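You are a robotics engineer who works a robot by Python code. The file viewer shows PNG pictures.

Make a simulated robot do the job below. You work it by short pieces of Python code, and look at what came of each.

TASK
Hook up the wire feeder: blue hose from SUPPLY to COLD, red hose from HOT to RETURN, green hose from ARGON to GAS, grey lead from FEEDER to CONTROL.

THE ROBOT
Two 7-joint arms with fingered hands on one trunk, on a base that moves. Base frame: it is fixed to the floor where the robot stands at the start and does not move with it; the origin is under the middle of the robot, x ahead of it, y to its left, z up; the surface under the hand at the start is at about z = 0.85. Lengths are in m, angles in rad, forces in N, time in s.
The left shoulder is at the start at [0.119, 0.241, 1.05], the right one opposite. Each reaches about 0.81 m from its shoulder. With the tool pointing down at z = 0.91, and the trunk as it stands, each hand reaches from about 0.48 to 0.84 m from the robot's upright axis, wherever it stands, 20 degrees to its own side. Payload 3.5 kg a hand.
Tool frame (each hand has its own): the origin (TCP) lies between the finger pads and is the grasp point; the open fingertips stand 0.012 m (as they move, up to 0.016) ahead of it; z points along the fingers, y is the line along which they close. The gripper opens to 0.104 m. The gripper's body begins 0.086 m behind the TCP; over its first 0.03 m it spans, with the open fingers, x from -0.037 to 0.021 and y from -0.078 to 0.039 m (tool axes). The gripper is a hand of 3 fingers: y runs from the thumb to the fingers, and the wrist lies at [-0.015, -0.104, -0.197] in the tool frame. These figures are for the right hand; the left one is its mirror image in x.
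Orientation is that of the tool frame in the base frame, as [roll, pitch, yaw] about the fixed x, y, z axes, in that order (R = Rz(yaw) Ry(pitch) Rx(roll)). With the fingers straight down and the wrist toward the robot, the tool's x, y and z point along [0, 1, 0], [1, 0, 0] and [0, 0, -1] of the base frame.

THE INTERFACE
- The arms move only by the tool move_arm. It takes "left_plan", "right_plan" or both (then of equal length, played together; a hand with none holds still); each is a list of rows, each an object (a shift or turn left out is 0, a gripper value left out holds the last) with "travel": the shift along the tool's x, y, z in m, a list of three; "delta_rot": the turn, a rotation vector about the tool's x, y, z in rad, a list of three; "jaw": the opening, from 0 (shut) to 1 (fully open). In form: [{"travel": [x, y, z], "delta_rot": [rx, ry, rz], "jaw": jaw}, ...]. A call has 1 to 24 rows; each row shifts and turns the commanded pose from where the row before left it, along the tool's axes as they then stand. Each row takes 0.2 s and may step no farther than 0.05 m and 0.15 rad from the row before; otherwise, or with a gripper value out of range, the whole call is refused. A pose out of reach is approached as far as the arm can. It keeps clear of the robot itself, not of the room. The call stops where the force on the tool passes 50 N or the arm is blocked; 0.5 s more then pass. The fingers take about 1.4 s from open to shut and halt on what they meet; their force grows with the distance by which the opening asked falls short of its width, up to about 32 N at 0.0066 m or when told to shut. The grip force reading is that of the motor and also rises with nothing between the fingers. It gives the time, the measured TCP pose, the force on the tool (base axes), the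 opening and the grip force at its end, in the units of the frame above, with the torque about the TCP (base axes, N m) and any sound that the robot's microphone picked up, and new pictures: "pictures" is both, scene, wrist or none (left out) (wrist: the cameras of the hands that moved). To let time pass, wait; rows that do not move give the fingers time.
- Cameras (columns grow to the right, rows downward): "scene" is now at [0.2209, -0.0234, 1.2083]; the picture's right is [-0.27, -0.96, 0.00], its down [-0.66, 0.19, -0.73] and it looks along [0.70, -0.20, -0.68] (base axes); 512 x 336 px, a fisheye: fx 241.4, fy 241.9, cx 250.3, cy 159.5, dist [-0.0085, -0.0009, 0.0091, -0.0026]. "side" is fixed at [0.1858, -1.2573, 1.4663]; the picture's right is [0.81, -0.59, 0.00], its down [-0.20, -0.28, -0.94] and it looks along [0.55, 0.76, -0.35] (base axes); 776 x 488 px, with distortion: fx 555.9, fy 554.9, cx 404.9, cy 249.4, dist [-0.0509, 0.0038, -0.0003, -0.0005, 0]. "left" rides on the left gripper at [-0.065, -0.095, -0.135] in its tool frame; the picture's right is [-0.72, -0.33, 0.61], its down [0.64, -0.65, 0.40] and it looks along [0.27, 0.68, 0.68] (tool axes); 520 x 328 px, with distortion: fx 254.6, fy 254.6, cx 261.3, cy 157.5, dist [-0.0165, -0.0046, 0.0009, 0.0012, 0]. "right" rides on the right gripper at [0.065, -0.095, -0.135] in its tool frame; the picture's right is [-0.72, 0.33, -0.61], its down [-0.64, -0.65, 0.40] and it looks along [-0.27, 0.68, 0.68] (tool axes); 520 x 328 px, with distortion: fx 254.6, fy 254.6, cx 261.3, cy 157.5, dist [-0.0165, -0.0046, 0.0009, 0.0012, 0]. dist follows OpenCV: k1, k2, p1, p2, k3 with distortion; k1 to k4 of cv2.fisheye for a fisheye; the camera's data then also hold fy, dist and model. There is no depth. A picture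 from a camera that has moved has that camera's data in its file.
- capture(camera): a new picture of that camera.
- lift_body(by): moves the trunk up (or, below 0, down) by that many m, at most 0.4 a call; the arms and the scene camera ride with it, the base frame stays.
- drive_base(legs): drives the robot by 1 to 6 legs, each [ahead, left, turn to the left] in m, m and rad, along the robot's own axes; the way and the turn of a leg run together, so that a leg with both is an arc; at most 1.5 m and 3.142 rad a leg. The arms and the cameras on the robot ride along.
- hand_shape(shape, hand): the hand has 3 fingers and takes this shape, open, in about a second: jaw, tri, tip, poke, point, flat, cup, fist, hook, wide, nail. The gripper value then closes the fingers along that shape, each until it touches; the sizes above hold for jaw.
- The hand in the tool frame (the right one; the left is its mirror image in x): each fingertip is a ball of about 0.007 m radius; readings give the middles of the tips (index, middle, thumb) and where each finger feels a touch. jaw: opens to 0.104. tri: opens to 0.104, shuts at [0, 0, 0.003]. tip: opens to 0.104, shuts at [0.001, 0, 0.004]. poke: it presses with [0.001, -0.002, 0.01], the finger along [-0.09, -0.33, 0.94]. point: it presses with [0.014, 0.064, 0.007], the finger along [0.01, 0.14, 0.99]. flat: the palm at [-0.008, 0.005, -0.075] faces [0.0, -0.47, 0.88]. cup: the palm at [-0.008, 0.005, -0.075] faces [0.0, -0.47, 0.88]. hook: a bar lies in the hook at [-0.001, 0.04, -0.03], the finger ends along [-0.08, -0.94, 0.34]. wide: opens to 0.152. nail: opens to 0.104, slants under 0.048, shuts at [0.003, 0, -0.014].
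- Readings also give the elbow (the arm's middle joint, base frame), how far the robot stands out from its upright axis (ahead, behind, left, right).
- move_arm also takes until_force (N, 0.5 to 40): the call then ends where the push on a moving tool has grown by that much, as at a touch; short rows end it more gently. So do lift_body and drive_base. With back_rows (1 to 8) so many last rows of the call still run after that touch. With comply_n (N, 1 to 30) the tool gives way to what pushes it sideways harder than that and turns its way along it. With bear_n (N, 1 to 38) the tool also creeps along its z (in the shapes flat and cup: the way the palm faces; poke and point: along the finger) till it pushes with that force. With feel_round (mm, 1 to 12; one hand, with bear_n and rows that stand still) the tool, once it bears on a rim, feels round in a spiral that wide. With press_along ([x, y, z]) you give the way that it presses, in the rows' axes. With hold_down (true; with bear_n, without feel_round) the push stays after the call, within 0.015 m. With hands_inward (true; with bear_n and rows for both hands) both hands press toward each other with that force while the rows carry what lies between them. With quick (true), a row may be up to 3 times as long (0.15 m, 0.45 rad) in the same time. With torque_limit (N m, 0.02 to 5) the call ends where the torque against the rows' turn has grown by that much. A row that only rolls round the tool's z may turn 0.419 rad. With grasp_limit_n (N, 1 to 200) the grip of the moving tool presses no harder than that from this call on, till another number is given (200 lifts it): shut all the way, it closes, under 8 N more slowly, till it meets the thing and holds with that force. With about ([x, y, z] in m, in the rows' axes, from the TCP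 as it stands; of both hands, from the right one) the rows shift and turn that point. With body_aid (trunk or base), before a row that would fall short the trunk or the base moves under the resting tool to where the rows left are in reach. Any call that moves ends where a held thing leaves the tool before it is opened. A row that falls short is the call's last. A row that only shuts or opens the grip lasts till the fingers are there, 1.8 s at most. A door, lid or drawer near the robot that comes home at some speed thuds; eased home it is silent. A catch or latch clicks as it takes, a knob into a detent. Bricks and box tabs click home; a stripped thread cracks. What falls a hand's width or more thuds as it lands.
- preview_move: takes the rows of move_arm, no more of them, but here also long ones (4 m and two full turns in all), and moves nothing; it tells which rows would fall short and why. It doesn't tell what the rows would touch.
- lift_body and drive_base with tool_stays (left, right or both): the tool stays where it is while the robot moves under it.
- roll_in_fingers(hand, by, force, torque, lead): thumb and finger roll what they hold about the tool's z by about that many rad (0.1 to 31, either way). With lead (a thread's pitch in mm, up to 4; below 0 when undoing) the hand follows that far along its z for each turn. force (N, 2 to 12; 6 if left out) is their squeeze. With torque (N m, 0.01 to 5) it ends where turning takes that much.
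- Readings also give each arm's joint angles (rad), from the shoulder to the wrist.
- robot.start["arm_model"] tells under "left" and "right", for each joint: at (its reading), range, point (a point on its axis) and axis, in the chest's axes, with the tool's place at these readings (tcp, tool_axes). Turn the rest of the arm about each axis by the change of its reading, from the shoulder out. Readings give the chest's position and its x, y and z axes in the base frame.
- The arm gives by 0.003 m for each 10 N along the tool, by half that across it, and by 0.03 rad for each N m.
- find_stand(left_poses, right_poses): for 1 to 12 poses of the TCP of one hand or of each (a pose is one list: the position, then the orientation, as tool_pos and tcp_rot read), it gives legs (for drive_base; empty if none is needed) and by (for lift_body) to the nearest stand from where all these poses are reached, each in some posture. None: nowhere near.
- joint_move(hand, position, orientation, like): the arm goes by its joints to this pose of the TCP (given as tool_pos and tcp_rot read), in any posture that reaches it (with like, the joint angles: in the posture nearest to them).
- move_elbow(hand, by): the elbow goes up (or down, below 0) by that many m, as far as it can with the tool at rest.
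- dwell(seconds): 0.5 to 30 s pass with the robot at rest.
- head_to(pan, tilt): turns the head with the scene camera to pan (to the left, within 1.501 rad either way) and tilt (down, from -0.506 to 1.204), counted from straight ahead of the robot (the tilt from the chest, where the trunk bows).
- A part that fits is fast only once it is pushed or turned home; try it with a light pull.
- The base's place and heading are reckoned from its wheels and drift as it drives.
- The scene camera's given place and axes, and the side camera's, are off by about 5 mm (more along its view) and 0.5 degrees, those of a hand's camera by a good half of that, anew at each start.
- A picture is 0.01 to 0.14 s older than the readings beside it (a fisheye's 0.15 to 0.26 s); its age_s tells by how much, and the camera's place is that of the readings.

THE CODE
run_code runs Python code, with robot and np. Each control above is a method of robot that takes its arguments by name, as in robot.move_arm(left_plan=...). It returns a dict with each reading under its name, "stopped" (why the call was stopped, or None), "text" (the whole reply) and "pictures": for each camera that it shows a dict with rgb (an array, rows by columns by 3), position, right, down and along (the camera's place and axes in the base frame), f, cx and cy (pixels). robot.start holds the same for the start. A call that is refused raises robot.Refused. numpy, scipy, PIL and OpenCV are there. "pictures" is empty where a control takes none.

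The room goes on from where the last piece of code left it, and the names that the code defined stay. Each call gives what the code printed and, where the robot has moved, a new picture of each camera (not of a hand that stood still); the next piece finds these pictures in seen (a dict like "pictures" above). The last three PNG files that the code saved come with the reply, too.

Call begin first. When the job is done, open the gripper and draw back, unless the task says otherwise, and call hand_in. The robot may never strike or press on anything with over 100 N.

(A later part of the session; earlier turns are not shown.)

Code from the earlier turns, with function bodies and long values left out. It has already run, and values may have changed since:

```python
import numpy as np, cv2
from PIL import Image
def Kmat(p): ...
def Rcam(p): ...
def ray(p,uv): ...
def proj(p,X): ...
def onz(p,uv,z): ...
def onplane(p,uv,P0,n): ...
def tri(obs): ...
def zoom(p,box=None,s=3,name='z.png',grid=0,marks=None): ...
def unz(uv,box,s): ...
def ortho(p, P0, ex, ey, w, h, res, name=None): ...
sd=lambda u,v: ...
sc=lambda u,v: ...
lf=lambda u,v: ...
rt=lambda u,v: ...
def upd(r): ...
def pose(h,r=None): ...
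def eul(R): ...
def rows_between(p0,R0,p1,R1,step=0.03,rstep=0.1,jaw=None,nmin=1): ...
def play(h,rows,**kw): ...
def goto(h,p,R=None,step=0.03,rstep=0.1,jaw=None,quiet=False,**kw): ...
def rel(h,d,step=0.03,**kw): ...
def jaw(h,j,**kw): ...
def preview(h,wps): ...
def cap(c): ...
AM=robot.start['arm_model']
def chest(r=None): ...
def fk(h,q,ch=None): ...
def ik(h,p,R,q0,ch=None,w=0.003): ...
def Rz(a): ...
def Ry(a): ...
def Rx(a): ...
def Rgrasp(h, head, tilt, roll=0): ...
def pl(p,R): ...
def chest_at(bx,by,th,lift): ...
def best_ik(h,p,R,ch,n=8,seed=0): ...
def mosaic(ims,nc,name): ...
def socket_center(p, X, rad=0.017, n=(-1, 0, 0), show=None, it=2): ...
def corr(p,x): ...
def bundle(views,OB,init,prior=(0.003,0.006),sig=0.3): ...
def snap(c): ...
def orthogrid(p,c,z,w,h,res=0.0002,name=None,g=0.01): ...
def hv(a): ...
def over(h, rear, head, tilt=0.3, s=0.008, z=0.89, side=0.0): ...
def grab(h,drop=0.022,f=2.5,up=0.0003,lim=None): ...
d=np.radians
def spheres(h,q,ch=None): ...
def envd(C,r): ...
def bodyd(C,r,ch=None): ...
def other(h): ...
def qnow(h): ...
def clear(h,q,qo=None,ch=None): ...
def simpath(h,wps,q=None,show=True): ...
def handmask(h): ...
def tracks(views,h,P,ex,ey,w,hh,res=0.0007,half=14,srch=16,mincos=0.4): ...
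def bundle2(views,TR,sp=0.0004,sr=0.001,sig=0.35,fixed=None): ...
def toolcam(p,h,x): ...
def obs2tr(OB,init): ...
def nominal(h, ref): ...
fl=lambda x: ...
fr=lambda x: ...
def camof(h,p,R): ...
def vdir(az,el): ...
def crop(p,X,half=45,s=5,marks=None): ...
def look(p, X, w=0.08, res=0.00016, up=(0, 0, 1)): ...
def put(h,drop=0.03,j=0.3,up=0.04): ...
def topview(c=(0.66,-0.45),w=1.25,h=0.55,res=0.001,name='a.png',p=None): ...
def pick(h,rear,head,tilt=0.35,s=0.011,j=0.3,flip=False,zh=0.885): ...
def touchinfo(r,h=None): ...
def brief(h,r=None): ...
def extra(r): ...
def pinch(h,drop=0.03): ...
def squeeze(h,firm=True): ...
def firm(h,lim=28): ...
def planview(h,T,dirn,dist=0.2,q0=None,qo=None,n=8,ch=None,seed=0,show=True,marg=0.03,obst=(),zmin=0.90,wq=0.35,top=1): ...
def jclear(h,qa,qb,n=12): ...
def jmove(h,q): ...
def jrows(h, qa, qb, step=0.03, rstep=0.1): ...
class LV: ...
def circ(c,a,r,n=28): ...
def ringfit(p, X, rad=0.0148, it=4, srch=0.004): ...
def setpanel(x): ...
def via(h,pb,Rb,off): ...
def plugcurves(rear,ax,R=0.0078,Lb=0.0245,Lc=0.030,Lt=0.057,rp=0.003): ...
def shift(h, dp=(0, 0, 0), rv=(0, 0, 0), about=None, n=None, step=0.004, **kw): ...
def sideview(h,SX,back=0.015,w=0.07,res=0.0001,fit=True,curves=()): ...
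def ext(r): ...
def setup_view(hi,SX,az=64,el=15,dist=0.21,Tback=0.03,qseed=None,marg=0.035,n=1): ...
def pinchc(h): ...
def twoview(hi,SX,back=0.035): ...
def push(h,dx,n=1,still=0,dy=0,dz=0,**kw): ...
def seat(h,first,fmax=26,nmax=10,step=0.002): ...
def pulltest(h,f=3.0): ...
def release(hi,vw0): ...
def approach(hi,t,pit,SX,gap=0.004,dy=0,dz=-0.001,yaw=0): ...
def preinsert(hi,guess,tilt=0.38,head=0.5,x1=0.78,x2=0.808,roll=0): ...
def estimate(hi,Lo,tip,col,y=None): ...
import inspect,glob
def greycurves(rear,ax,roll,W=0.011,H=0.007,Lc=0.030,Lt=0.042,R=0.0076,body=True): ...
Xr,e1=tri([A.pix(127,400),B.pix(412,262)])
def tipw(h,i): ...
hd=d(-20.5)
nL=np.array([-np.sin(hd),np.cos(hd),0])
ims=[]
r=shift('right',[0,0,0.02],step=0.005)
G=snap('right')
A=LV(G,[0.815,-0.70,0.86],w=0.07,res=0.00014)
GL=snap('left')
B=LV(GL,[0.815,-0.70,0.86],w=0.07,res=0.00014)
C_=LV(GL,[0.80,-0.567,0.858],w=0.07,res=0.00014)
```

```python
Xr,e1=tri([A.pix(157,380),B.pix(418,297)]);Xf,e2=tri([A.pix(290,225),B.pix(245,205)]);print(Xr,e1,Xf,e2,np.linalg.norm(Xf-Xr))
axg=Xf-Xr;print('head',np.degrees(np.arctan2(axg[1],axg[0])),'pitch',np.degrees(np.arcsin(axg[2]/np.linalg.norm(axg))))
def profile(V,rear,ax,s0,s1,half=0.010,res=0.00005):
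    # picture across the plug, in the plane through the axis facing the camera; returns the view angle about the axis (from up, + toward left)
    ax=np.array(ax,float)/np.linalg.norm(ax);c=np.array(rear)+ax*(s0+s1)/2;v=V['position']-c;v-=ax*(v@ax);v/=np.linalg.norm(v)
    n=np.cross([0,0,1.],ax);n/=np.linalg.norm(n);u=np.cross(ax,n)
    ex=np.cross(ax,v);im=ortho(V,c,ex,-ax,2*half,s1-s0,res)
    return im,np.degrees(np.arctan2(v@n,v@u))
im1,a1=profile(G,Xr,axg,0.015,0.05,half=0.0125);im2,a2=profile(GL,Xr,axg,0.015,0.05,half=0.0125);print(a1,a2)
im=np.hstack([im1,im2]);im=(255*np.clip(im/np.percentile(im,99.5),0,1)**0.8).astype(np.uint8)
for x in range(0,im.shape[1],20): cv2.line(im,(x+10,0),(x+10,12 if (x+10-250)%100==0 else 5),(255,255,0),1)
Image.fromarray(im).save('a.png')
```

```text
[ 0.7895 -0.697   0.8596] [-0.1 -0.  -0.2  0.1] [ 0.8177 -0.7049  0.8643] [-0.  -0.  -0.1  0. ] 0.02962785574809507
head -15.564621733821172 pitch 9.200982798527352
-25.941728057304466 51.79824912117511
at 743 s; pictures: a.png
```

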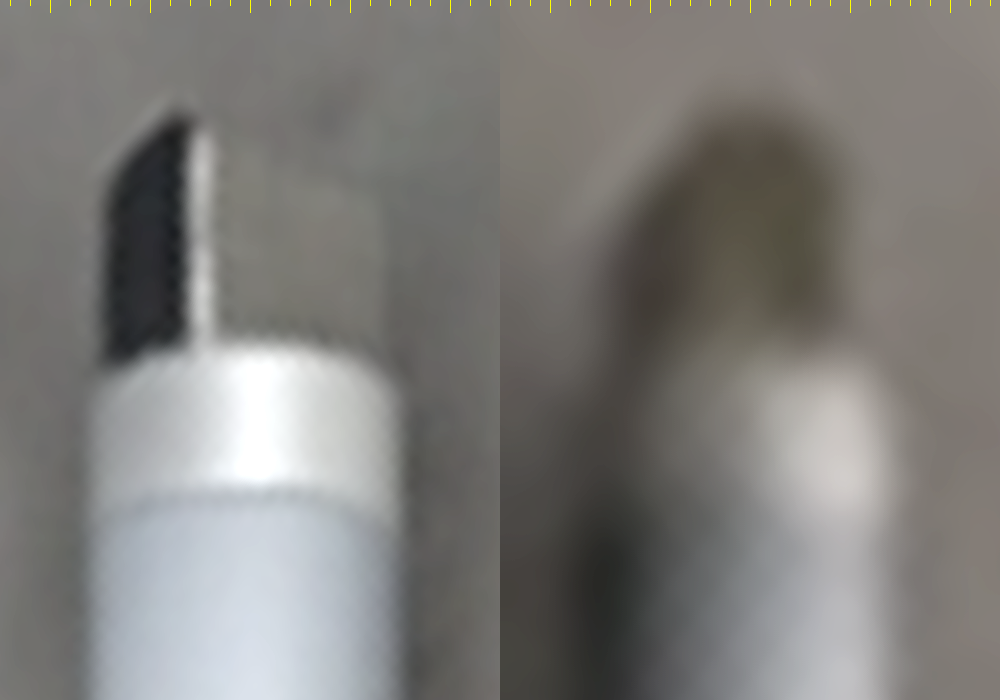

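```python
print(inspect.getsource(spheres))
ch0=chest()
SF=np.array([0.889,-0.687,0.9])
for dy in [0,-0.12]:
    ch=(ch0[0]+[0,dy,0],ch0[1]);print('base dy',dy)
    for P,hd_,tl,ro in [([0.805,-0.701,0.866],-15.6,0.55,0.45),([0.80,-0.69,0.93],0,0.4,0),([0.80,-0.69,0.93],0,0.4,-0.7),([0.872,-0.687,0.903],1.3,0.4,-0.7),([0.872,-0.687,0.903],1.3,0.4,-0.85)]:
        q,e=ik('left',np.array(P),Rgrasp('left',d(hd_),tl,ro),np.array([1.3,0.3,-1.2,1.2,1.4,-1.0,-1.2]),ch)
        C,r_=spheres('left',q,ch)
        print(hd_,tl,ro,q.round(2),'err %.4f'%e,np.round(clear('left',q,ch=ch),3),'minz',np.sort(C[:,2]-r_)[:3].round(3))
        if ro==-0.7: qf=q
    planview('right',SF-[0.03,0,0],vdir(-64,15),0.19,q0=np.array([1.1,0.3,-1.2,1.5,-0.3,0.05,-0.35]),qo=qf,n=1,ch=ch,marg=0.035,wq=0.3)
```

```text
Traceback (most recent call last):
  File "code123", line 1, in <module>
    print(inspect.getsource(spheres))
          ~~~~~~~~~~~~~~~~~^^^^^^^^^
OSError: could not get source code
at 743 s; pictures: none, as the robot has not moved
```

```python
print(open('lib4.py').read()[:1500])
ch0=chest()
SF=np.array([0.889,-0.687,0.9])
for dy in [0,-0.12]:
    ch=(ch0[0]+[0,dy,0],ch0[1]);print('base dy',dy)
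    for P,hd_,tl,ro in [([0.805,-0.701,0.866],-15.6,0.55,0.45),([0.80,-0.69,0.93],0,0.4,0),([0.80,-0.69,0.93],0,0.4,-0.7),([0.872,-0.687,0.903],1.3,0.4,-0.7),([0.872,-0.687,0.903],1.3,0.4,-0.85)]:
        q,e=ik('left',np.array(P),Rgrasp('left',d(hd_),tl,ro),np.array([1.3,0.3,-1.2,1.2,1.4,-1.0,-1.2]),ch)
        C,r_=spheres('left',q,ch)
        print(hd_,tl,ro,q.round(2),'err %.4f'%e,np.round(clear('left',q,ch=ch),3),'minz',np.sort(C[:,2]-r_)[:3].round(3))
        if ro==-0.7: qf=q
    planview('right',SF-[0.03,0,0],vdir(-64,15),0.19,q0=np.array([1.1,0.3,-1.2,1.5,-0.3,0.05,-0.35]),qo=qf,n=1,ch=ch,marg=0.035,wq=0.3)
```

```text
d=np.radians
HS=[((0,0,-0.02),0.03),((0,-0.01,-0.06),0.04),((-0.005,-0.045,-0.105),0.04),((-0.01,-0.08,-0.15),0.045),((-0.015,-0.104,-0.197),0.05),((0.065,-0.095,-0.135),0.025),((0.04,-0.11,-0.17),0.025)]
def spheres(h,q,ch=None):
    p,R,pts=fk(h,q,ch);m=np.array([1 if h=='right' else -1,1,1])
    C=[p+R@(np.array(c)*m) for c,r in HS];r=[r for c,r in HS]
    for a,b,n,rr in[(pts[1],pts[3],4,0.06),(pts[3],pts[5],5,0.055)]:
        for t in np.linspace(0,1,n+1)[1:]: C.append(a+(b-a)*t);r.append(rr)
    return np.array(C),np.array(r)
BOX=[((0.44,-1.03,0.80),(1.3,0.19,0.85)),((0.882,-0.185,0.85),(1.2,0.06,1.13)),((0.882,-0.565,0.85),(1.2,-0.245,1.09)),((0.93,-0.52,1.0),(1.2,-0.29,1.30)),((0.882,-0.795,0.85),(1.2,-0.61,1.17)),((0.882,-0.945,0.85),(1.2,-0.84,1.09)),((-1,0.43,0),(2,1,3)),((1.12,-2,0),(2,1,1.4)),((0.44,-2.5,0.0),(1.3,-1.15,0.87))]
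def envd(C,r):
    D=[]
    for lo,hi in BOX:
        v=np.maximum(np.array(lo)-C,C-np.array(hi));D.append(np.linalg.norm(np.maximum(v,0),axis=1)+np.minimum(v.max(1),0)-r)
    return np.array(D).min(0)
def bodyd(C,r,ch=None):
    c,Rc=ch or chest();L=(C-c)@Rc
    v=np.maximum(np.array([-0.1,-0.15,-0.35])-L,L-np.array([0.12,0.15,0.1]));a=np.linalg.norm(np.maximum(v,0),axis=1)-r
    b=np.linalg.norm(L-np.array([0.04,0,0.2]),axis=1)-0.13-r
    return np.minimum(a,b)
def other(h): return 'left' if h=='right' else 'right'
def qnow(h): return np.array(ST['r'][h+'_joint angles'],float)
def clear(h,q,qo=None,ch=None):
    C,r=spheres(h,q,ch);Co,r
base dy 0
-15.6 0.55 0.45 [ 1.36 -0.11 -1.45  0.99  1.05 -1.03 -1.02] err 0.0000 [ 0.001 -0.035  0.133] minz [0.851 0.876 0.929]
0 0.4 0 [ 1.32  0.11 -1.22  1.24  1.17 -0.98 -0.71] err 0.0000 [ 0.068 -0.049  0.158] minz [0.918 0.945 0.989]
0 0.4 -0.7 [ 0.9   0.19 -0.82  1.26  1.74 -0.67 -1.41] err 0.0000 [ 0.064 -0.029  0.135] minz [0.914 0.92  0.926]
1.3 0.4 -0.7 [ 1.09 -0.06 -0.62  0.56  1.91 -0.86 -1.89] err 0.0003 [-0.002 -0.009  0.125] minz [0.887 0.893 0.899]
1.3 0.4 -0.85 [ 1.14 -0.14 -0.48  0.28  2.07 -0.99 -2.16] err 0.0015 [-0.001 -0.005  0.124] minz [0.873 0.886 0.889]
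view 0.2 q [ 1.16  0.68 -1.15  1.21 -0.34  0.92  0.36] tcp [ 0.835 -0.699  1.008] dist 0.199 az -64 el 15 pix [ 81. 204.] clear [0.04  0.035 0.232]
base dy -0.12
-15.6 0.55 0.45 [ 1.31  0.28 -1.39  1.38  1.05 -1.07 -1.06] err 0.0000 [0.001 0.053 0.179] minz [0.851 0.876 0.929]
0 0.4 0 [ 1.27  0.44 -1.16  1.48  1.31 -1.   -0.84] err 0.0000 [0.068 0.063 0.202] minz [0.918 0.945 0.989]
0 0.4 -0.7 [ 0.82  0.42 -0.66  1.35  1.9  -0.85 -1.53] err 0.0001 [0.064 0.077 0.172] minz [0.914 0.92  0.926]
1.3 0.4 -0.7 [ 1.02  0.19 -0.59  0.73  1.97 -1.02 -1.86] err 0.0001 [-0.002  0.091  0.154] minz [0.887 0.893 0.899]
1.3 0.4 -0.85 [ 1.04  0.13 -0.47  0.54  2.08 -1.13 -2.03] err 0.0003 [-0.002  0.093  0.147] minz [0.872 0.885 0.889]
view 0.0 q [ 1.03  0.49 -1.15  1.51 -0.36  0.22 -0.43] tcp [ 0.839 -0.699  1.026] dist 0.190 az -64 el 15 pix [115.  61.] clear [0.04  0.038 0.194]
at 743 s; pictures: none, as the robot has not moved
```

```python
goto('right',[0.72,-0.72,1.03],step=0.025)
upd(robot.hand_shape(shape='fist',hand='right'))
print(fk('right',qnow('right'))[2][3].round(3))
r=upd(robot.drive_base(legs=[[0,-0.12,0]]));print(r['text'])
```

```text
right t=745.0 [ 0.7183 -0.7201  1.0301] [-3.141  0.449  2.796] F [0.5, 0.4, -0.6] gap 0.0624 grip 0.0 
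[ 0.521 -1.051  1.152]
time: 748.1
left_tool_pos: [0.7617, -0.4801, 1.0229]
left_tcp_rot: [3.141, -0.364, 0.014]
left_contact_force: [-0.1, 0.4, 0.8]
left_moment: [-0.02, 0.01, 0.0]
left_finger_gap: 0.0311
left_grip_force: 0.0
left_shape: tip
left_fingertips: [[0.0004, 0.0232, 0.0036], [0.0095, -0.0045, -0.0482], [0.0002, -0.0233, 0.0025]]
left_joint angles: [1.386, 0.997, -1.068, 1.667, 1.791, -1.18, -1.124]
left_elbow: [0.4624, -0.2472, 1.1491]
right_tool_pos: [0.7206, -0.8391, 1.0294]
right_tcp_rot: [-3.138, 0.448, 2.798]
right_contact_force: [0.0, 0.2, 0.4]
right_moment: [0.0, 0.02, -0.04]
right_finger_gap: 0.0
right_grip_force: 0.0
right_shape: fist
right_fingertips: [[0.0065, -0.006, -0.0574], [-0.0098, -0.0064, -0.0569], [0.0198, 0.018, -0.0193]]
right_joint angles: [1.478, 0.813, -1.229, 2.15, 1.08, -1.178, -0.012]
right_elbow: [0.5243, -1.1697, 1.153]
trunk travel left (down, up): [-0.29, 0.464]
robot x, y, heading: [0.2237, -0.7325, 0.022]
stands out: [0.557, 0.24, 0.553, 0.511]
chest position: [0.2719, -0.7334, 1.1966]
chest axes: [[0.9906, 0.0212, -0.1352], [-0.0213, 0.9998, 0.0006], [0.1352, 0.0023, 0.9908]]
head pan, tilt: [0.0, 0.901]
at 748 s; pictures: scene, right, left, side
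```

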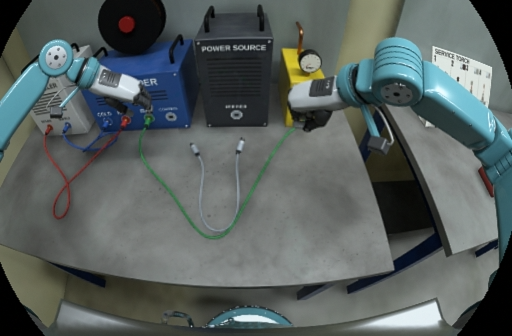

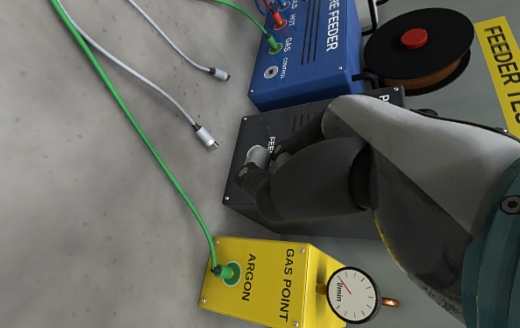

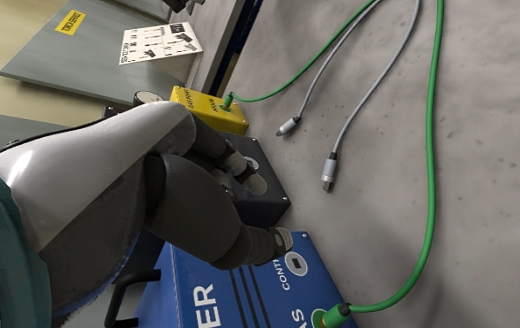

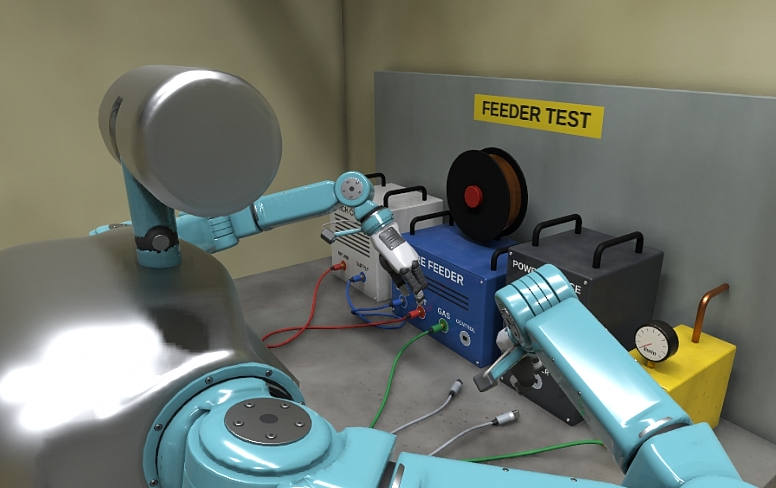

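```python
Rp=Rgrasp('left',d(-15.6),0.55,0.3)
simpath('right',[([0.72,-0.88,1.03],pose('right')[1])])
goto('right',[0.72,-0.88,1.03],step=0.02)
simpath('left',[([0.80,-0.66,0.97],Rp),([0.825,-0.705,0.925],Rp)])
goto('left',[0.80,-0.66,0.97],Rp,step=0.025,jaw=0.45);goto('left',[0.825,-0.705,0.925],Rp,step=0.02)
GL=snap('left');GR=snap('right')
A=LV(GL,[0.81,-0.70,0.862],w=0.07,res=0.00014);B=LV(GR,[0.81,-0.70,0.862],w=0.07,res=0.00014)
cv=greycurves(Xr,axg,d(66),W=0.012,H=0.0077)
Image.fromarray(np.hstack([A.img(cv),B.img(cv)])).save('a.png')
```

```text
q [ 1.46  0.95 -1.2   2.17  1.16 -1.12 -0.11] err 0.0000 clear env/arm/body [0.152 0.333 0.171]
right t=749.1 [ 0.7195 -0.8805  1.029 ] [-3.142  0.448  2.799] F [0.4, -0.4, 0.5] gap 0.0 grip 0.0 
  q [ 1.46  0.49 -1.3   1.57  1.35 -1.12 -1.08] err 0.0000 clear env/arm/body [0.073 0.159 0.211]
  q [ 1.42  0.31 -1.35  1.34  1.29 -1.04 -1.14] err 0.0000 clear env/arm/body [0.048 0.136 0.188]
left t=751.4 [ 0.8004 -0.6606  0.9702] [-2.792 -0.525 -0.451] F [0.2, 0.6, -0.5] gap 0.0463 grip 0.1 
left t=752.8 [ 0.8246 -0.7041  0.9237] [-2.793 -0.522 -0.451] F [-0.4, 0.9, -0.4] gap 0.0463 grip 0.2
at 753 s; pictures: scene, right, left, side, a.png
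```

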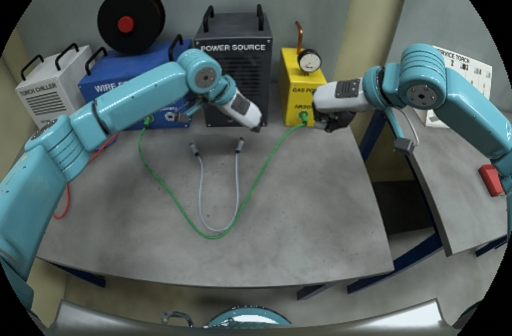

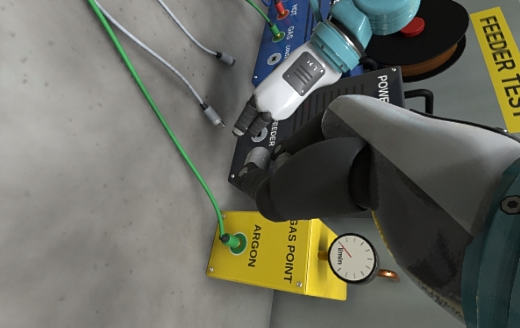

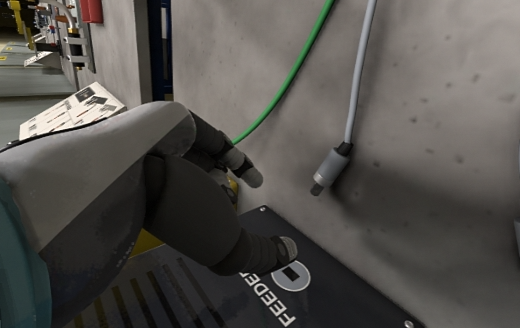

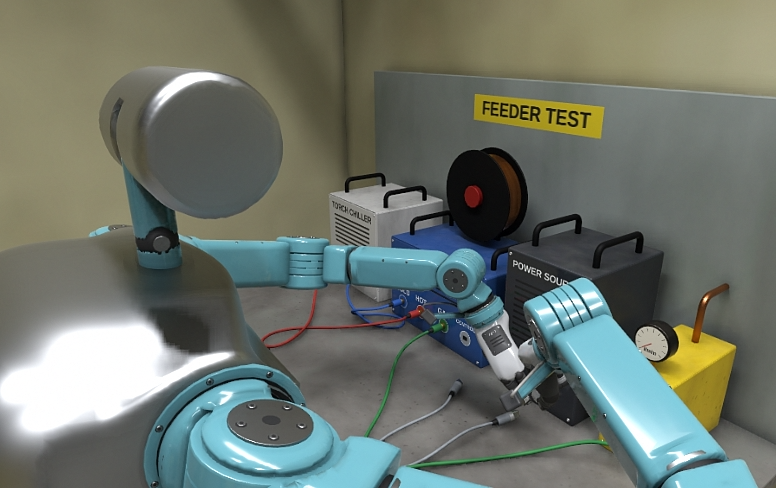

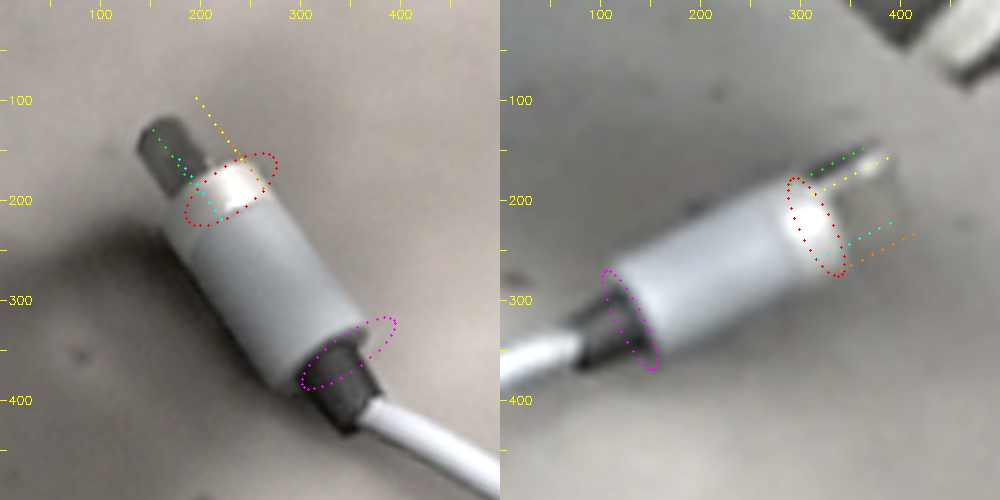

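```python
Xr,e1=tri([A.pix(325,363),B.pix(133,314)]);Xf,e2=tri([A.pix(207,195),B.pix(318,224)]);print(Xr,e1,Xf,e2,np.linalg.norm(Xf-Xr))
axg=(Xf-Xr)/np.linalg.norm(Xf-Xr);hd=np.arctan2(axg[1],axg[0]);pt=np.arcsin(axg[2]);print('head',np.degrees(hd),'pitch',np.degrees(pt),'view',profile(GL,Xr,axg,0.015,0.05)[1])
def Rplug(h,head,pitch,tilt,roll): return Rz(head)@Ry(-pitch)@Rgrasp(h,0,tilt,roll)
Rp=Rplug('left',hd,pt*0.7,0.42,0.48)
Pc=Xr+axg*0.015
nL=np.array([-np.sin(hd),np.cos(hd),0])
P=Pc-Rp@np.array([0,0,0.0035])
goto('left',P+[0,0,0.03],Rp,step=0.015,jaw=0.25)
jaw('left',0.25)
goto('left',P+[0,0,0.018],Rp,step=0.01)
print(Pc,pinchc('left'),tipw('left',0),tipw('left',2))
GL=snap('left');GR=snap('right')
A=LV(GL,Pc,w=0.07,res=0.00014);B=LV(GR,Pc,w=0.07,res=0.00014)
def fc(L,h): return [(circ(tipw(h,i),L.a,0.007),(0,255,0)) for i in(0,2)]
cv=greycurves(Xr,axg,d(66),W=0.012,H=0.0077)
Image.fromarray(np.hstack([A.img(cv+fc(A,'left')),B.img(cv+fc(B,'left'))])).save('a.png')
```

```text
[ 0.7918 -0.6948  0.8577] [-0.1  0.1 -0.2 -0.2] [ 0.8209 -0.703   0.8626] [ 0.1 -0.1  0.2  0.1] 0.03065769594684217
head -15.785020311280684 pitch 9.186371168259761 view 21.07191518917107
left t=753.8 [ 0.8058 -0.701   0.894 ] [-2.601 -0.479 -0.496] F [0.2, 0.6, -0.8] gap 0.026 grip 0.0 
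left t=754.3 [ 0.8059 -0.701   0.8942] [-2.601 -0.477 -0.495] F [-0.2, 0.0, -0.6] gap 0.0262 grip 0.1 
left t=755.1 [ 0.803  -0.7     0.8798] [-2.592 -0.485 -0.487] F [0.1, 0.8, -0.3] gap 0.0268 grip 0.1 
[ 0.806  -0.6988  0.8601] [ 0.8055 -0.6985  0.8775] [ 0.8024 -0.7163  0.8678] [ 0.8086 -0.6808  0.8871]
at 755 s; pictures: scene, left, side, a.png
```

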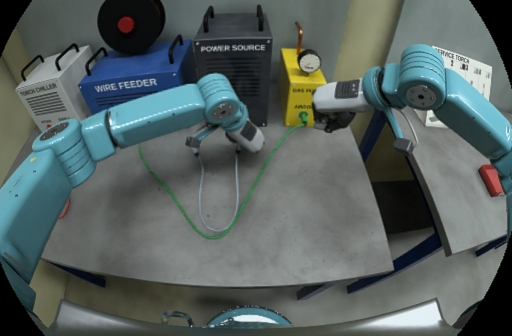

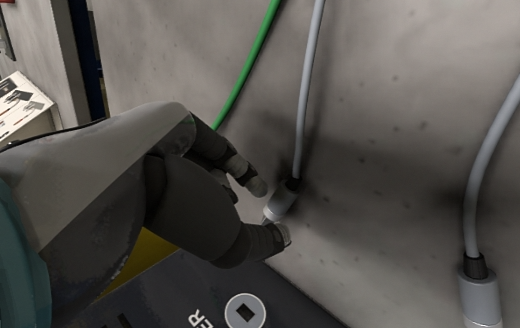

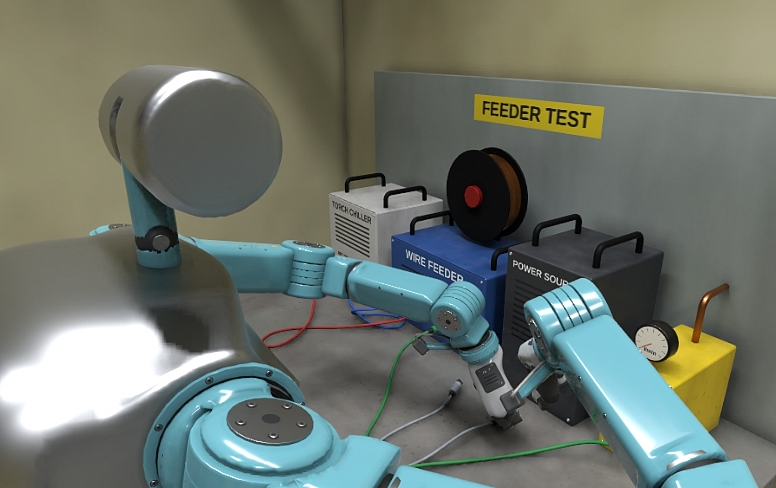

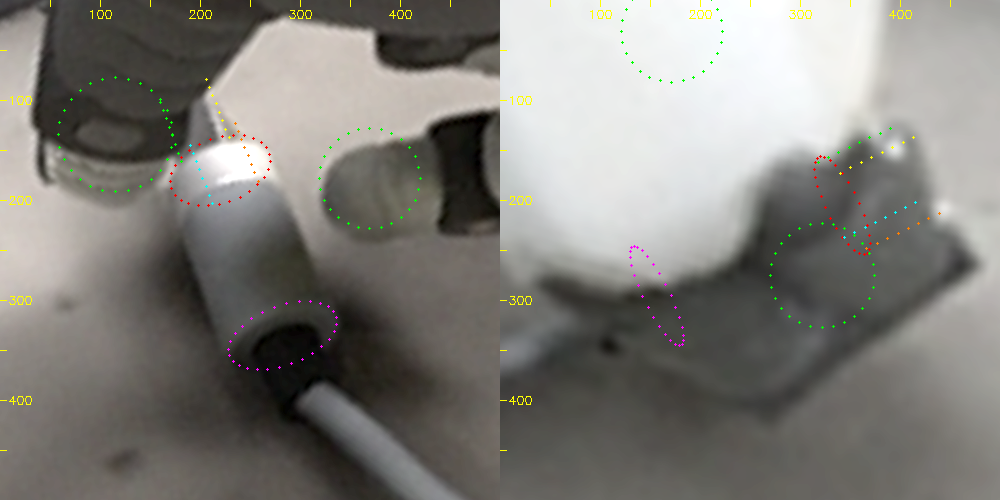

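```python
shift('left',[0,0,0],axg*(-0.08),about=pinchc('left'))
r=shift('left',[0,0,-0.016],step=0.002,until_force=2.5);touchinfo(r,'left')
print(Pc,pinchc('left'),tipw('left',0),tipw('left',2))
GL=snap('left');A=LV(GL,Pc,w=0.07,res=0.00014)
Image.fromarray(A.img(cv+fc(A,'left'))).save('a.png')
```

```text
left t=756.2 [ 0.8019 -0.6984  0.8805] [-2.685 -0.501 -0.454] F [0.1, -0.4, 0.0] gap 0.0268 grip 0.1 
   >> stopped in row 8 (left hand): force
left t=758.2 [ 0.8007 -0.6989  0.8696] [-2.685 -0.501 -0.454] F [-0.8, -0.5, 0.8] gap 0.0264 grip 0.0 STOP
    ['left_touch: [[-0.0022, 0.022, 0.0115], -, -]']
[ 0.806  -0.6988  0.8601] [ 0.8031 -0.6977  0.8671] [ 0.7997 -0.7161  0.859 ] [ 0.8066 -0.6792  0.8752]
at 758 s; pictures: scene, left, side, a.png
```

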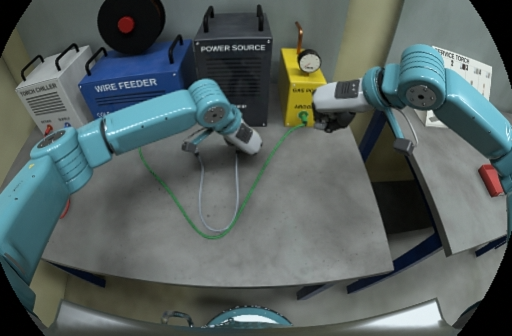

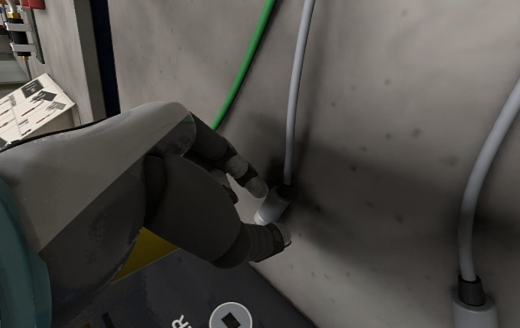

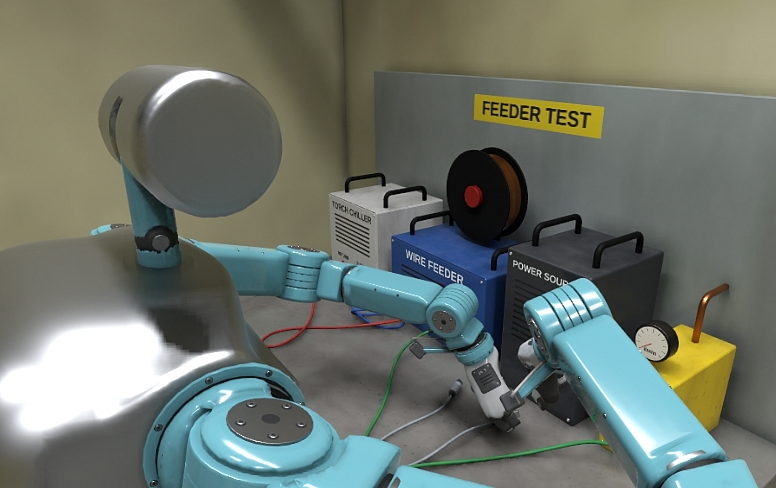

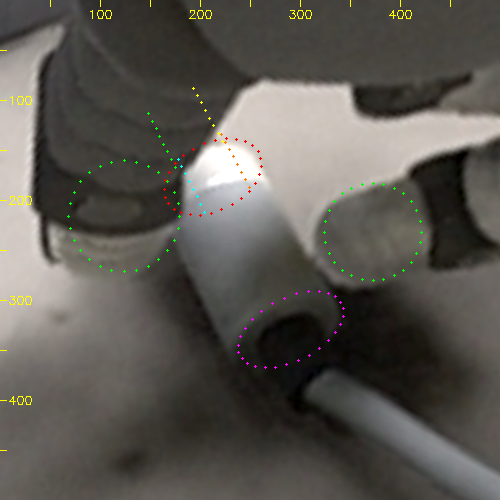

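```python
shift('left',hv(hd)*0.004+nL*0.001+[0,0,0.001])
jaw('left',0.18)
r=shift('left',[0,0,-0.004],step=0.001,until_force=2.0);touchinfo(r,'left');print(pinchc('left'),tipw('left',0),tipw('left',2))
r=squeeze('left');brief('left');touchinfo(r,'left');print(pinchc('left'),tipw('left',0),tipw('left',2))
GL=snap('left');A=LV(GL,Pc,w=0.07,res=0.00014)
Image.fromarray(A.img(cv+fc(A,'left'))).save('a.png')
```

```text
left t=758.9 [ 0.8056 -0.6978  0.8697] [-2.685 -0.501 -0.454] F [0.4, 0.8, -0.2] gap 0.0279 grip 0.1 
left t=760.0 [ 0.8055 -0.6978  0.8696] [-2.685 -0.501 -0.454] F [0.0, 0.3, 0.1] gap 0.0171 grip 0.1 
   >> stopped in row 4 (left hand): force
left t=761.6 [ 0.8049 -0.6985  0.8688] [-2.685 -0.501 -0.454] F [1.1, 0.2, 1.3] gap 0.0152 grip 0.0 STOP
    ['left_touch: [[-0.0034, 0.0176, 0.0127], -, -]']
[ 0.8075 -0.6964  0.8666] [ 0.804  -0.7109  0.8599] [ 0.811  -0.6818  0.8732]
   grip [5.2, 5.3] gap 0.0083 tips [-0.0023, 0.0046, 0.0023] [0.0012, -0.008, 0.0017]
left t=763.5 [ 0.805  -0.6997  0.8701] [-2.685 -0.503 -0.456] F [-0.7, -0.4, 4.4] gap 0.0083 grip 5.3 
    ['left_touch: [[-0.0017, 0.0015, 0.0042], -, [-0.0013, -0.0033, 0.0049]]']
[ 0.8061 -0.6975  0.8689] [ 0.8036 -0.7025  0.8654] [ 0.8086 -0.6926  0.8724]
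at 764 s; pictures: scene, left, side, a.png
```

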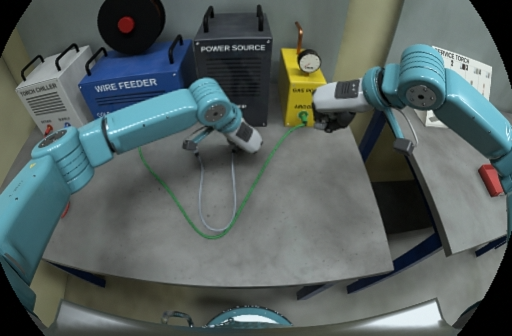

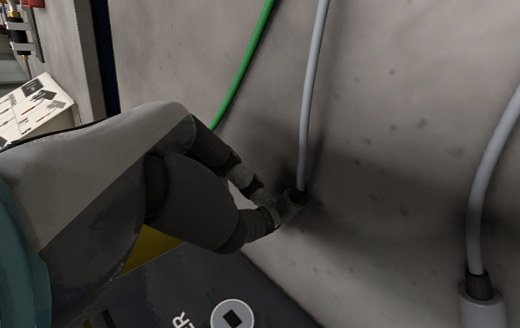

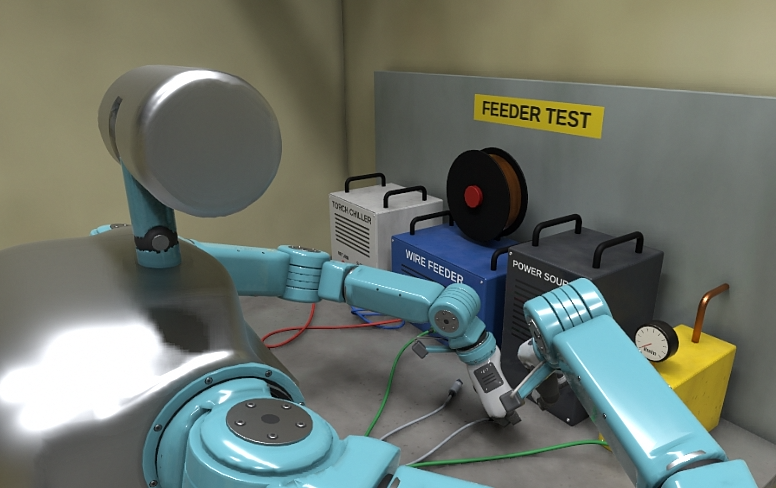

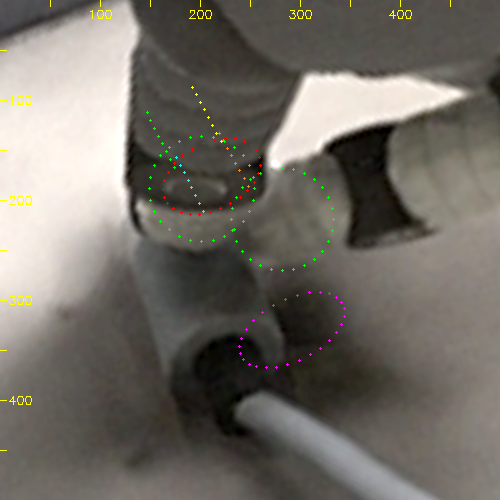

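```python
shift('left',[0,0,0.008],step=0.001);shift('left',[0,0,0.03],step=0.008)
goto('left',[0.825,-0.70,0.925],Rgrasp('left',d(-15.6),0.55,0.3),step=0.02,jaw=0.45)
rs=np.random.RandomState(0);rg=np.array(AM['left']['range'])
def sols(h,P,R,n=14,ch=None):
    out=[]
    for i in range(n):
        q0=np.array([1.2,0.4,-1.2,1.2,0,0,0])+rs.randn(7)*[.3,.3,.6,.3,1.5,1,1.8]
        q,e=ik(h,np.array(P),R,q0,ch)
        if e<0.002 and not any(np.abs(q-o).max()<0.5 for o in out): out.append(q)
    return out
for P,hd_,tl,ro in [([0.80,-0.695,0.864],-15,0.7,0.0),([0.872,-0.687,0.903],1.3,0.6,-1.15)]:
    print(hd_,tl,ro)
    for q in sols('left',P,Rgrasp('right',d(hd_),tl,ro)):
        C,r_=spheres('left',q);print(q.round(2),np.round(clear('left',q),3),envd(C,r_)[:7].round(3),fk('left',q)[2][3].round(2))
```

```text
>> stopped in row 7 (left hand): the held thing left the tool; the commanded pose is now the measured one
left t=765.3 [ 0.8055 -0.6977  0.874 ] [-2.686 -0.502 -0.456] F [0.1, -0.1, 0.5] gap 0.0 grip 6.4 STOP
left t=766.6 [ 0.8059 -0.6982  0.9033] [-2.686 -0.502 -0.456] F [0.8, -0.7, 0.8] gap 0.0 grip 14.2 
left t=767.5 [ 0.8251 -0.6995  0.9231] [-2.791 -0.522 -0.45 ] F [1.3, 0.1, 0.4] gap 0.0405 grip 0.0 
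-15 0.7 0.0
[ 1.34  0.05 -1.74  1.41  0.41 -1.75  2.98] [-0.001  0.047  0.149] [-0.001  0.02   0.051  0.077  0.105  0.127  0.145] [ 0.57 -0.5   1.08]
[ 0.85 -0.03 -1.09  1.41  2.83  1.78 -0.71] [-0.001  0.047  0.086] [-0.001  0.02   0.051  0.077  0.105  0.128  0.145] [ 0.5  -0.52  0.97]
[ 1.68 -0.1  -2.21  1.41  0.88 -1.51 -2.98] [-0.001  0.047  0.142] [-0.001  0.02   0.051  0.077  0.105  0.128  0.145] [ 0.59 -0.54  1.17]
[ 1.59 -0.04 -2.09  1.41 -2.38  1.59  0.08] [-0.001  0.047  0.148] [-0.001  0.02   0.051  0.077  0.105  0.128  0.145] [ 0.58 -0.52  1.15]
[ 0.54 -0.3  -0.61  1.41 -0.84 -1.54  2.07] [-0.001  0.047  0.006] [-0.001  0.02   0.051  0.077  0.105  0.128  0.145] [ 0.42 -0.59  0.94]
1.3 0.6 -1.15
[ 0.8  -0.03 -0.33  1.36 -2.77  1.41 -0.69] [0.002 0.198 0.092] [0.002 0.015 0.045 0.07  0.095 0.02  0.061] [ 0.49 -0.51  0.97]
[ 1.2   0.39 -1.2   1.36  0.94 -1.02  2.97] [0.002 0.198 0.19 ] [0.002 0.015 0.045 0.07  0.095 0.02  0.061] [ 0.54 -0.4   1.06]
[ 1.19  0.38 -1.19  1.36 -2.21  1.03 -0.18] [0.002 0.198 0.189] [0.002 0.015 0.045 0.07  0.095 0.02  0.061] [ 0.54 -0.4   1.06]
[ 1.81  0.3  -2.23  1.36  1.45 -0.43 -2.97] [0.002 0.197 0.188] [0.002 0.015 0.045 0.07  0.096 0.02  0.061] [ 0.58 -0.42  1.21]
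at 768 s; pictures: scene, left, side
```

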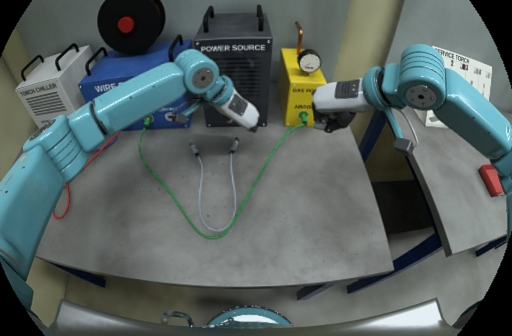

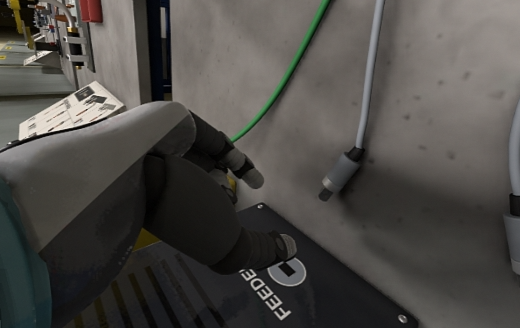

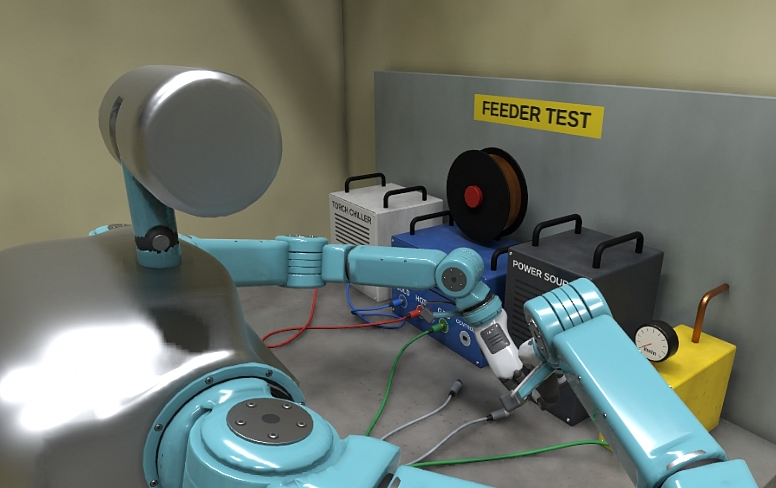

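```python
GL=snap('left');GR=snap('right')
A=LV(GL,[0.81,-0.69,0.862],w=0.07,res=0.00014);B=LV(GR,[0.81,-0.69,0.862],w=0.07,res=0.00014)
Image.fromarray(np.hstack([A.img(),B.img()])).save('a.png')
```

```text
at 768 s; pictures: a.png
```

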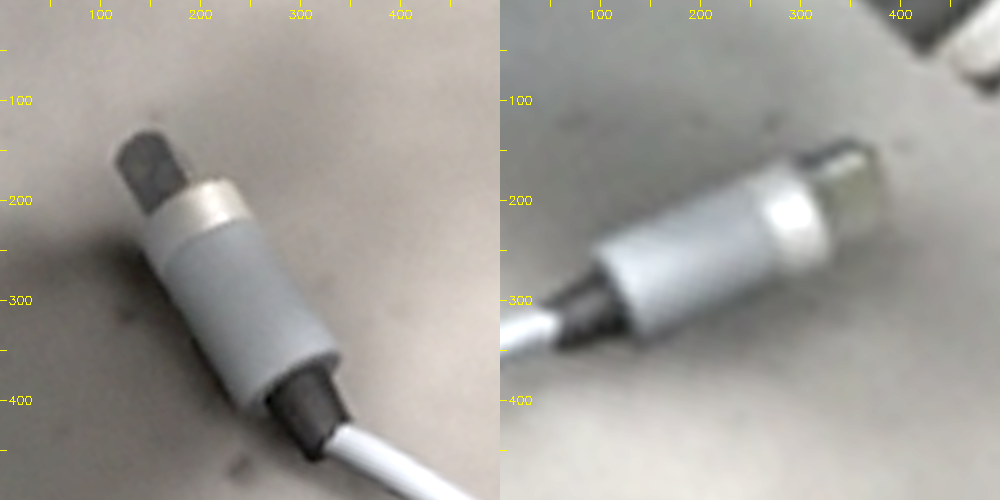

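```python
Xr,e1=tri([A.pix(292,383),B.pix(117,294)]);Xf,e2=tri([A.pix(186,211),B.pix(306,215)]);print(Xr,e1,Xf,e2,np.linalg.norm(Xf-Xr))
axg=(Xf-Xr)/np.linalg.norm(Xf-Xr);hd=np.arctan2(axg[1],axg[0]);pt=np.arcsin(axg[2]);print('head',np.degrees(hd),'pitch',np.degrees(pt))
def profs(views,rear,ax,name='a.png'):
    ims=[]
    for V in views:
        im,a=profile(V,rear,ax,0.015,0.05,half=0.0125);print('view angle %.1f'%a)
        im=(255*np.clip(im/np.percentile(im,99.5),0,1)**0.8).astype(np.uint8)
        for x in range(10,im.shape[1],20): cv2.line(im,(x,0),(x,12 if (x-250)%100==0 else 5),(255,255,0),1)
        ims.append(im)
    Image.fromarray(np.hstack(ims)).save(name)
profs([GL,GR],Xr,axg)
qp,e=ik('left',np.array([0.80,-0.685,0.864]),Rgrasp('right',hd,0.68,0),np.array([1.4,0.1,-1.8,1.41,-2.5,1.65,-0.1]));print(qp.round(2),e,np.round(clear('left',qp),3))
qa,e=ik('left',np.array([0.66,-0.58,1.02]),Rgrasp('left',0,0.5,0),qnow('left'));print(qa.round(2),e)
for PP,hh,tt,rr in [([0.70,-0.58,1.02],0,0.7,-0.5),([0.72,-0.6,1.0],0,0.7,-0.3)]:
    qb,e=ik('left',np.array(PP),Rgrasp('right',hh,tt,rr),qp);print(qb.round(2),e,jclear('left',qa,qb))
    print([fk('left',qa+(qb-qa)*t_)[0].round(2).tolist() for t_ in np.linspace(0,1,6)])
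```

```text
[ 0.7931 -0.6801  0.8573] [-0.1  0.2 -0.3 -0.3] [ 0.8218 -0.6892  0.8615] [-0.  0. -0. -0.] 0.0304458424998387
head -17.644166062474962 pitch 7.933749769387329
view angle 17.7
view angle -47.3
[ 1.45  0.08 -1.87  1.47 -2.6   1.68 -0.1 ] 6.0261775767590855e-06 [-0.     0.06   0.158]
[ 1.35  1.07 -1.14  2.29  1.39 -0.99 -0.56] 7.804272103200061e-05
[ 1.59  0.66 -1.45  2.28 -2.17  1.91  0.29] 5.7123373882570596e-05 [0.122 0.132 0.099]
[[0.66, -0.58, 1.02], [0.73, -0.66, 1.15], [0.63, -0.74, 1.23], [0.52, -0.76, 1.14], [0.56, -0.69, 1.0], [0.7, -0.58, 1.02]]
[ 1.64  0.46 -1.6   2.1  -2.22  1.99  0.27] 5.2817572788215986e-05 [0.094 0.108 0.112]
[[0.66, -0.58, 1.02], [0.74, -0.67, 1.15], [0.64, -0.76, 1.21], [0.53, -0.78, 1.11], [0.58, -0.71, 0.97], [0.72, -0.6, 1.0]]
at 768 s; pictures: a.png
```

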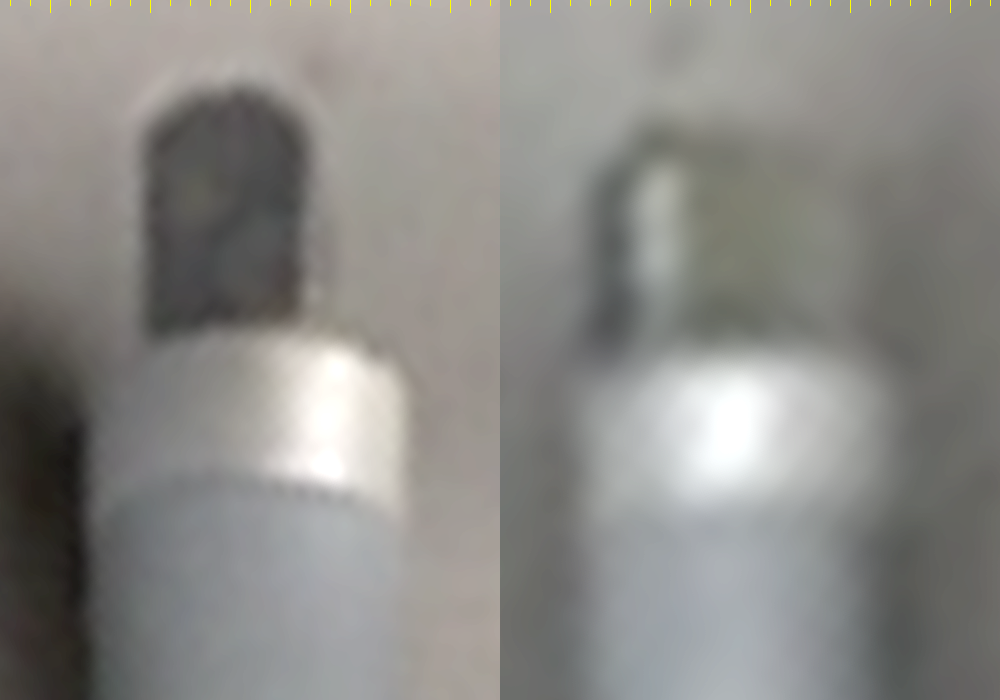

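```python
simpath('left',[([0.76,-0.62,1.0],Rgrasp('left',0,0.5,0)),([0.66,-0.56,1.03],Rgrasp('left',0,0.5,0))])
goto('left',[0.76,-0.62,1.0],Rgrasp('left',0,0.5,0),step=0.025);goto('left',[0.66,-0.56,1.03],Rgrasp('left',0,0.5,0),step=0.025)
qa=qnow('left')
qb,e=ik('left',np.array([0.76,-0.60,1.0]),Rgrasp('right',0,0.75,-0.5),qp);print(qa.round(2),qb.round(2),e,jclear('left',qa,qb,24))
if jclear('left',qa,qb,24).min()>0.05:
    for t_ in (0.25,0.5,0.75,1.0):
        jmove('left',qa+(qb-qa)*t_)
```

```text
q [ 1.35  0.76 -1.15  1.87  1.37 -1.01 -0.73] err 0.0000 clear env/arm/body [0.069 0.153 0.209]
  q [ 1.32  1.13 -1.06  2.28  1.48 -1.01 -0.64] err 0.0000 clear env/arm/body [0.145 0.212 0.168]
left t=769.2 [ 0.7587 -0.6205  1.0016] [-3.14  -0.498 -0.001] F [0.2, -0.4, 0.2] gap 0.0468 grip 0.0 
left t=770.7 [ 0.6591 -0.5595  1.0279] [-3.14  -0.498 -0.003] F [0.4, -0.2, -0.1] gap 0.0468 grip 0.0 
[ 1.31  1.13 -1.06  2.29  1.47 -1.   -0.64] [ 1.55  0.55 -1.48  2.03 -2.31  1.81  0.21] 4.3212944940056126e-05 [0.103 0.102 0.157]
left t=772.4 [ 0.7544 -0.6518  1.1839] [ 2.048 -1.366  0.808] F [-0.2, -0.1, 1.0] gap 0.0468 grip 0.1 
   q [1.381, 0.984, -1.173, 2.224, 0.525, -0.3, -0.422]
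left t=774.3 [ 0.6292 -0.7568  1.2044] [-0.843 -0.996  2.999] F [0.0, 0.8, 0.5] gap 0.0468 grip 0.1 
   q [1.417, 0.836, -1.253, 2.164, -0.452, 0.405, -0.183]
left t=776.1 [ 0.6065 -0.7384  1.0212] [-1.89 -0.31 -2.98] F [-0.4, 1.1, 0.8] gap 0.0468 grip 0.1 
   q [1.475, 0.693, -1.351, 2.098, -1.374, 1.122, -0.005]
left t=777.9 [ 0.76   -0.5989  1.0024] [-2.499  0.643 -2.722] F [0.3, -0.4, 0.6] gap 0.0468 grip 0.1 
   q [1.567, 0.553, -1.491, 2.035, -2.302, 1.801, 0.208]
at 778 s; pictures: scene, left, side
```

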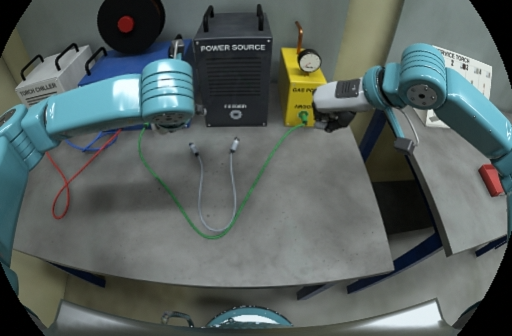

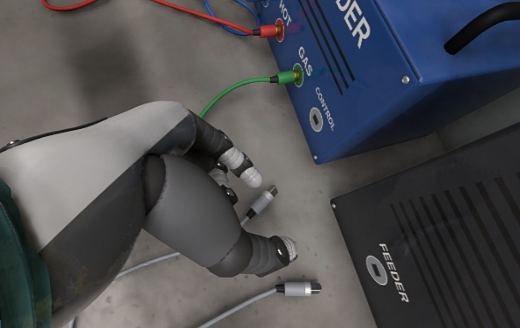

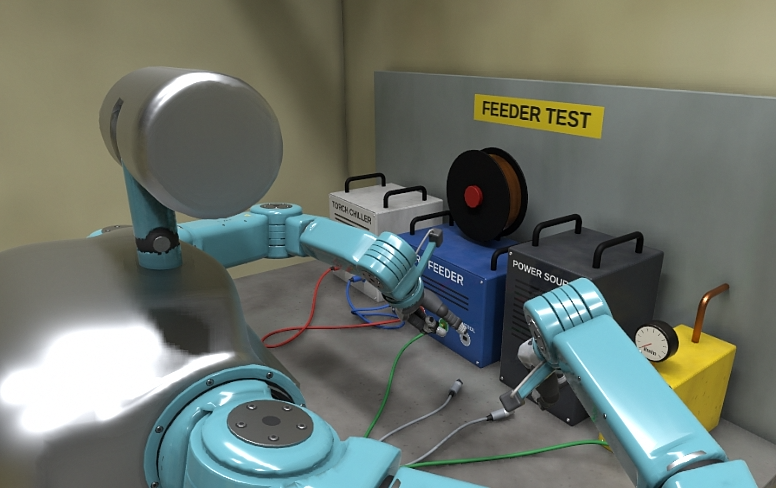

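```python
simpath('right',[([0.72,-0.96,1.04],pose('right')[1])])
goto('right',[0.72,-0.96,1.04],step=0.02)
Rp=Rgrasp('right',hd,0.70,0)
Pc=Xr+axg*0.011
simpath('left',[(np.r_[Pc[:2],0.95],Rp),(np.r_[Pc[:2],0.864],Rp)])
preview('left',[(np.r_[Pc[:2],0.95],Rp),(np.r_[Pc[:2],0.864],Rp),(np.r_[Pc[:2],0.92],Rp),([0.81,-0.687,0.92],Rgrasp('right',0.02,0.6,-1.07)),([0.872,-0.687,0.903],Rgrasp('right',0.02,0.6,-1.07))]);
```

```text
q [ 1.44  1.19 -1.14  2.15  1.38 -1.04 -0.38] err 0.0000 clear env/arm/body [0.152 0.22  0.182]
right t=779.3 [ 0.7211 -0.9606  1.0409] [3.14  0.451 2.797] F [-0.3, 0.5, -0.5] gap 0.0 grip 0.0 
  q [ 1.62  0.14 -1.79  1.62 -2.48  1.78 -0.14] err 0.0000 clear env/arm/body [0.071 0.131 0.163]
  q [ 1.47  0.08 -1.9   1.47 -2.6   1.66 -0.07] err 0.0000 clear env/arm/body [-0.001  0.134  0.159]
every row is in reach
left fingertips at the last pose, as now bent (base frame): [[0.875, -0.674, 0.873], [0.838, -0.66, 0.922], [0.875, -0.704, 0.928]]
at 779 s; pictures: scene, right, side
```

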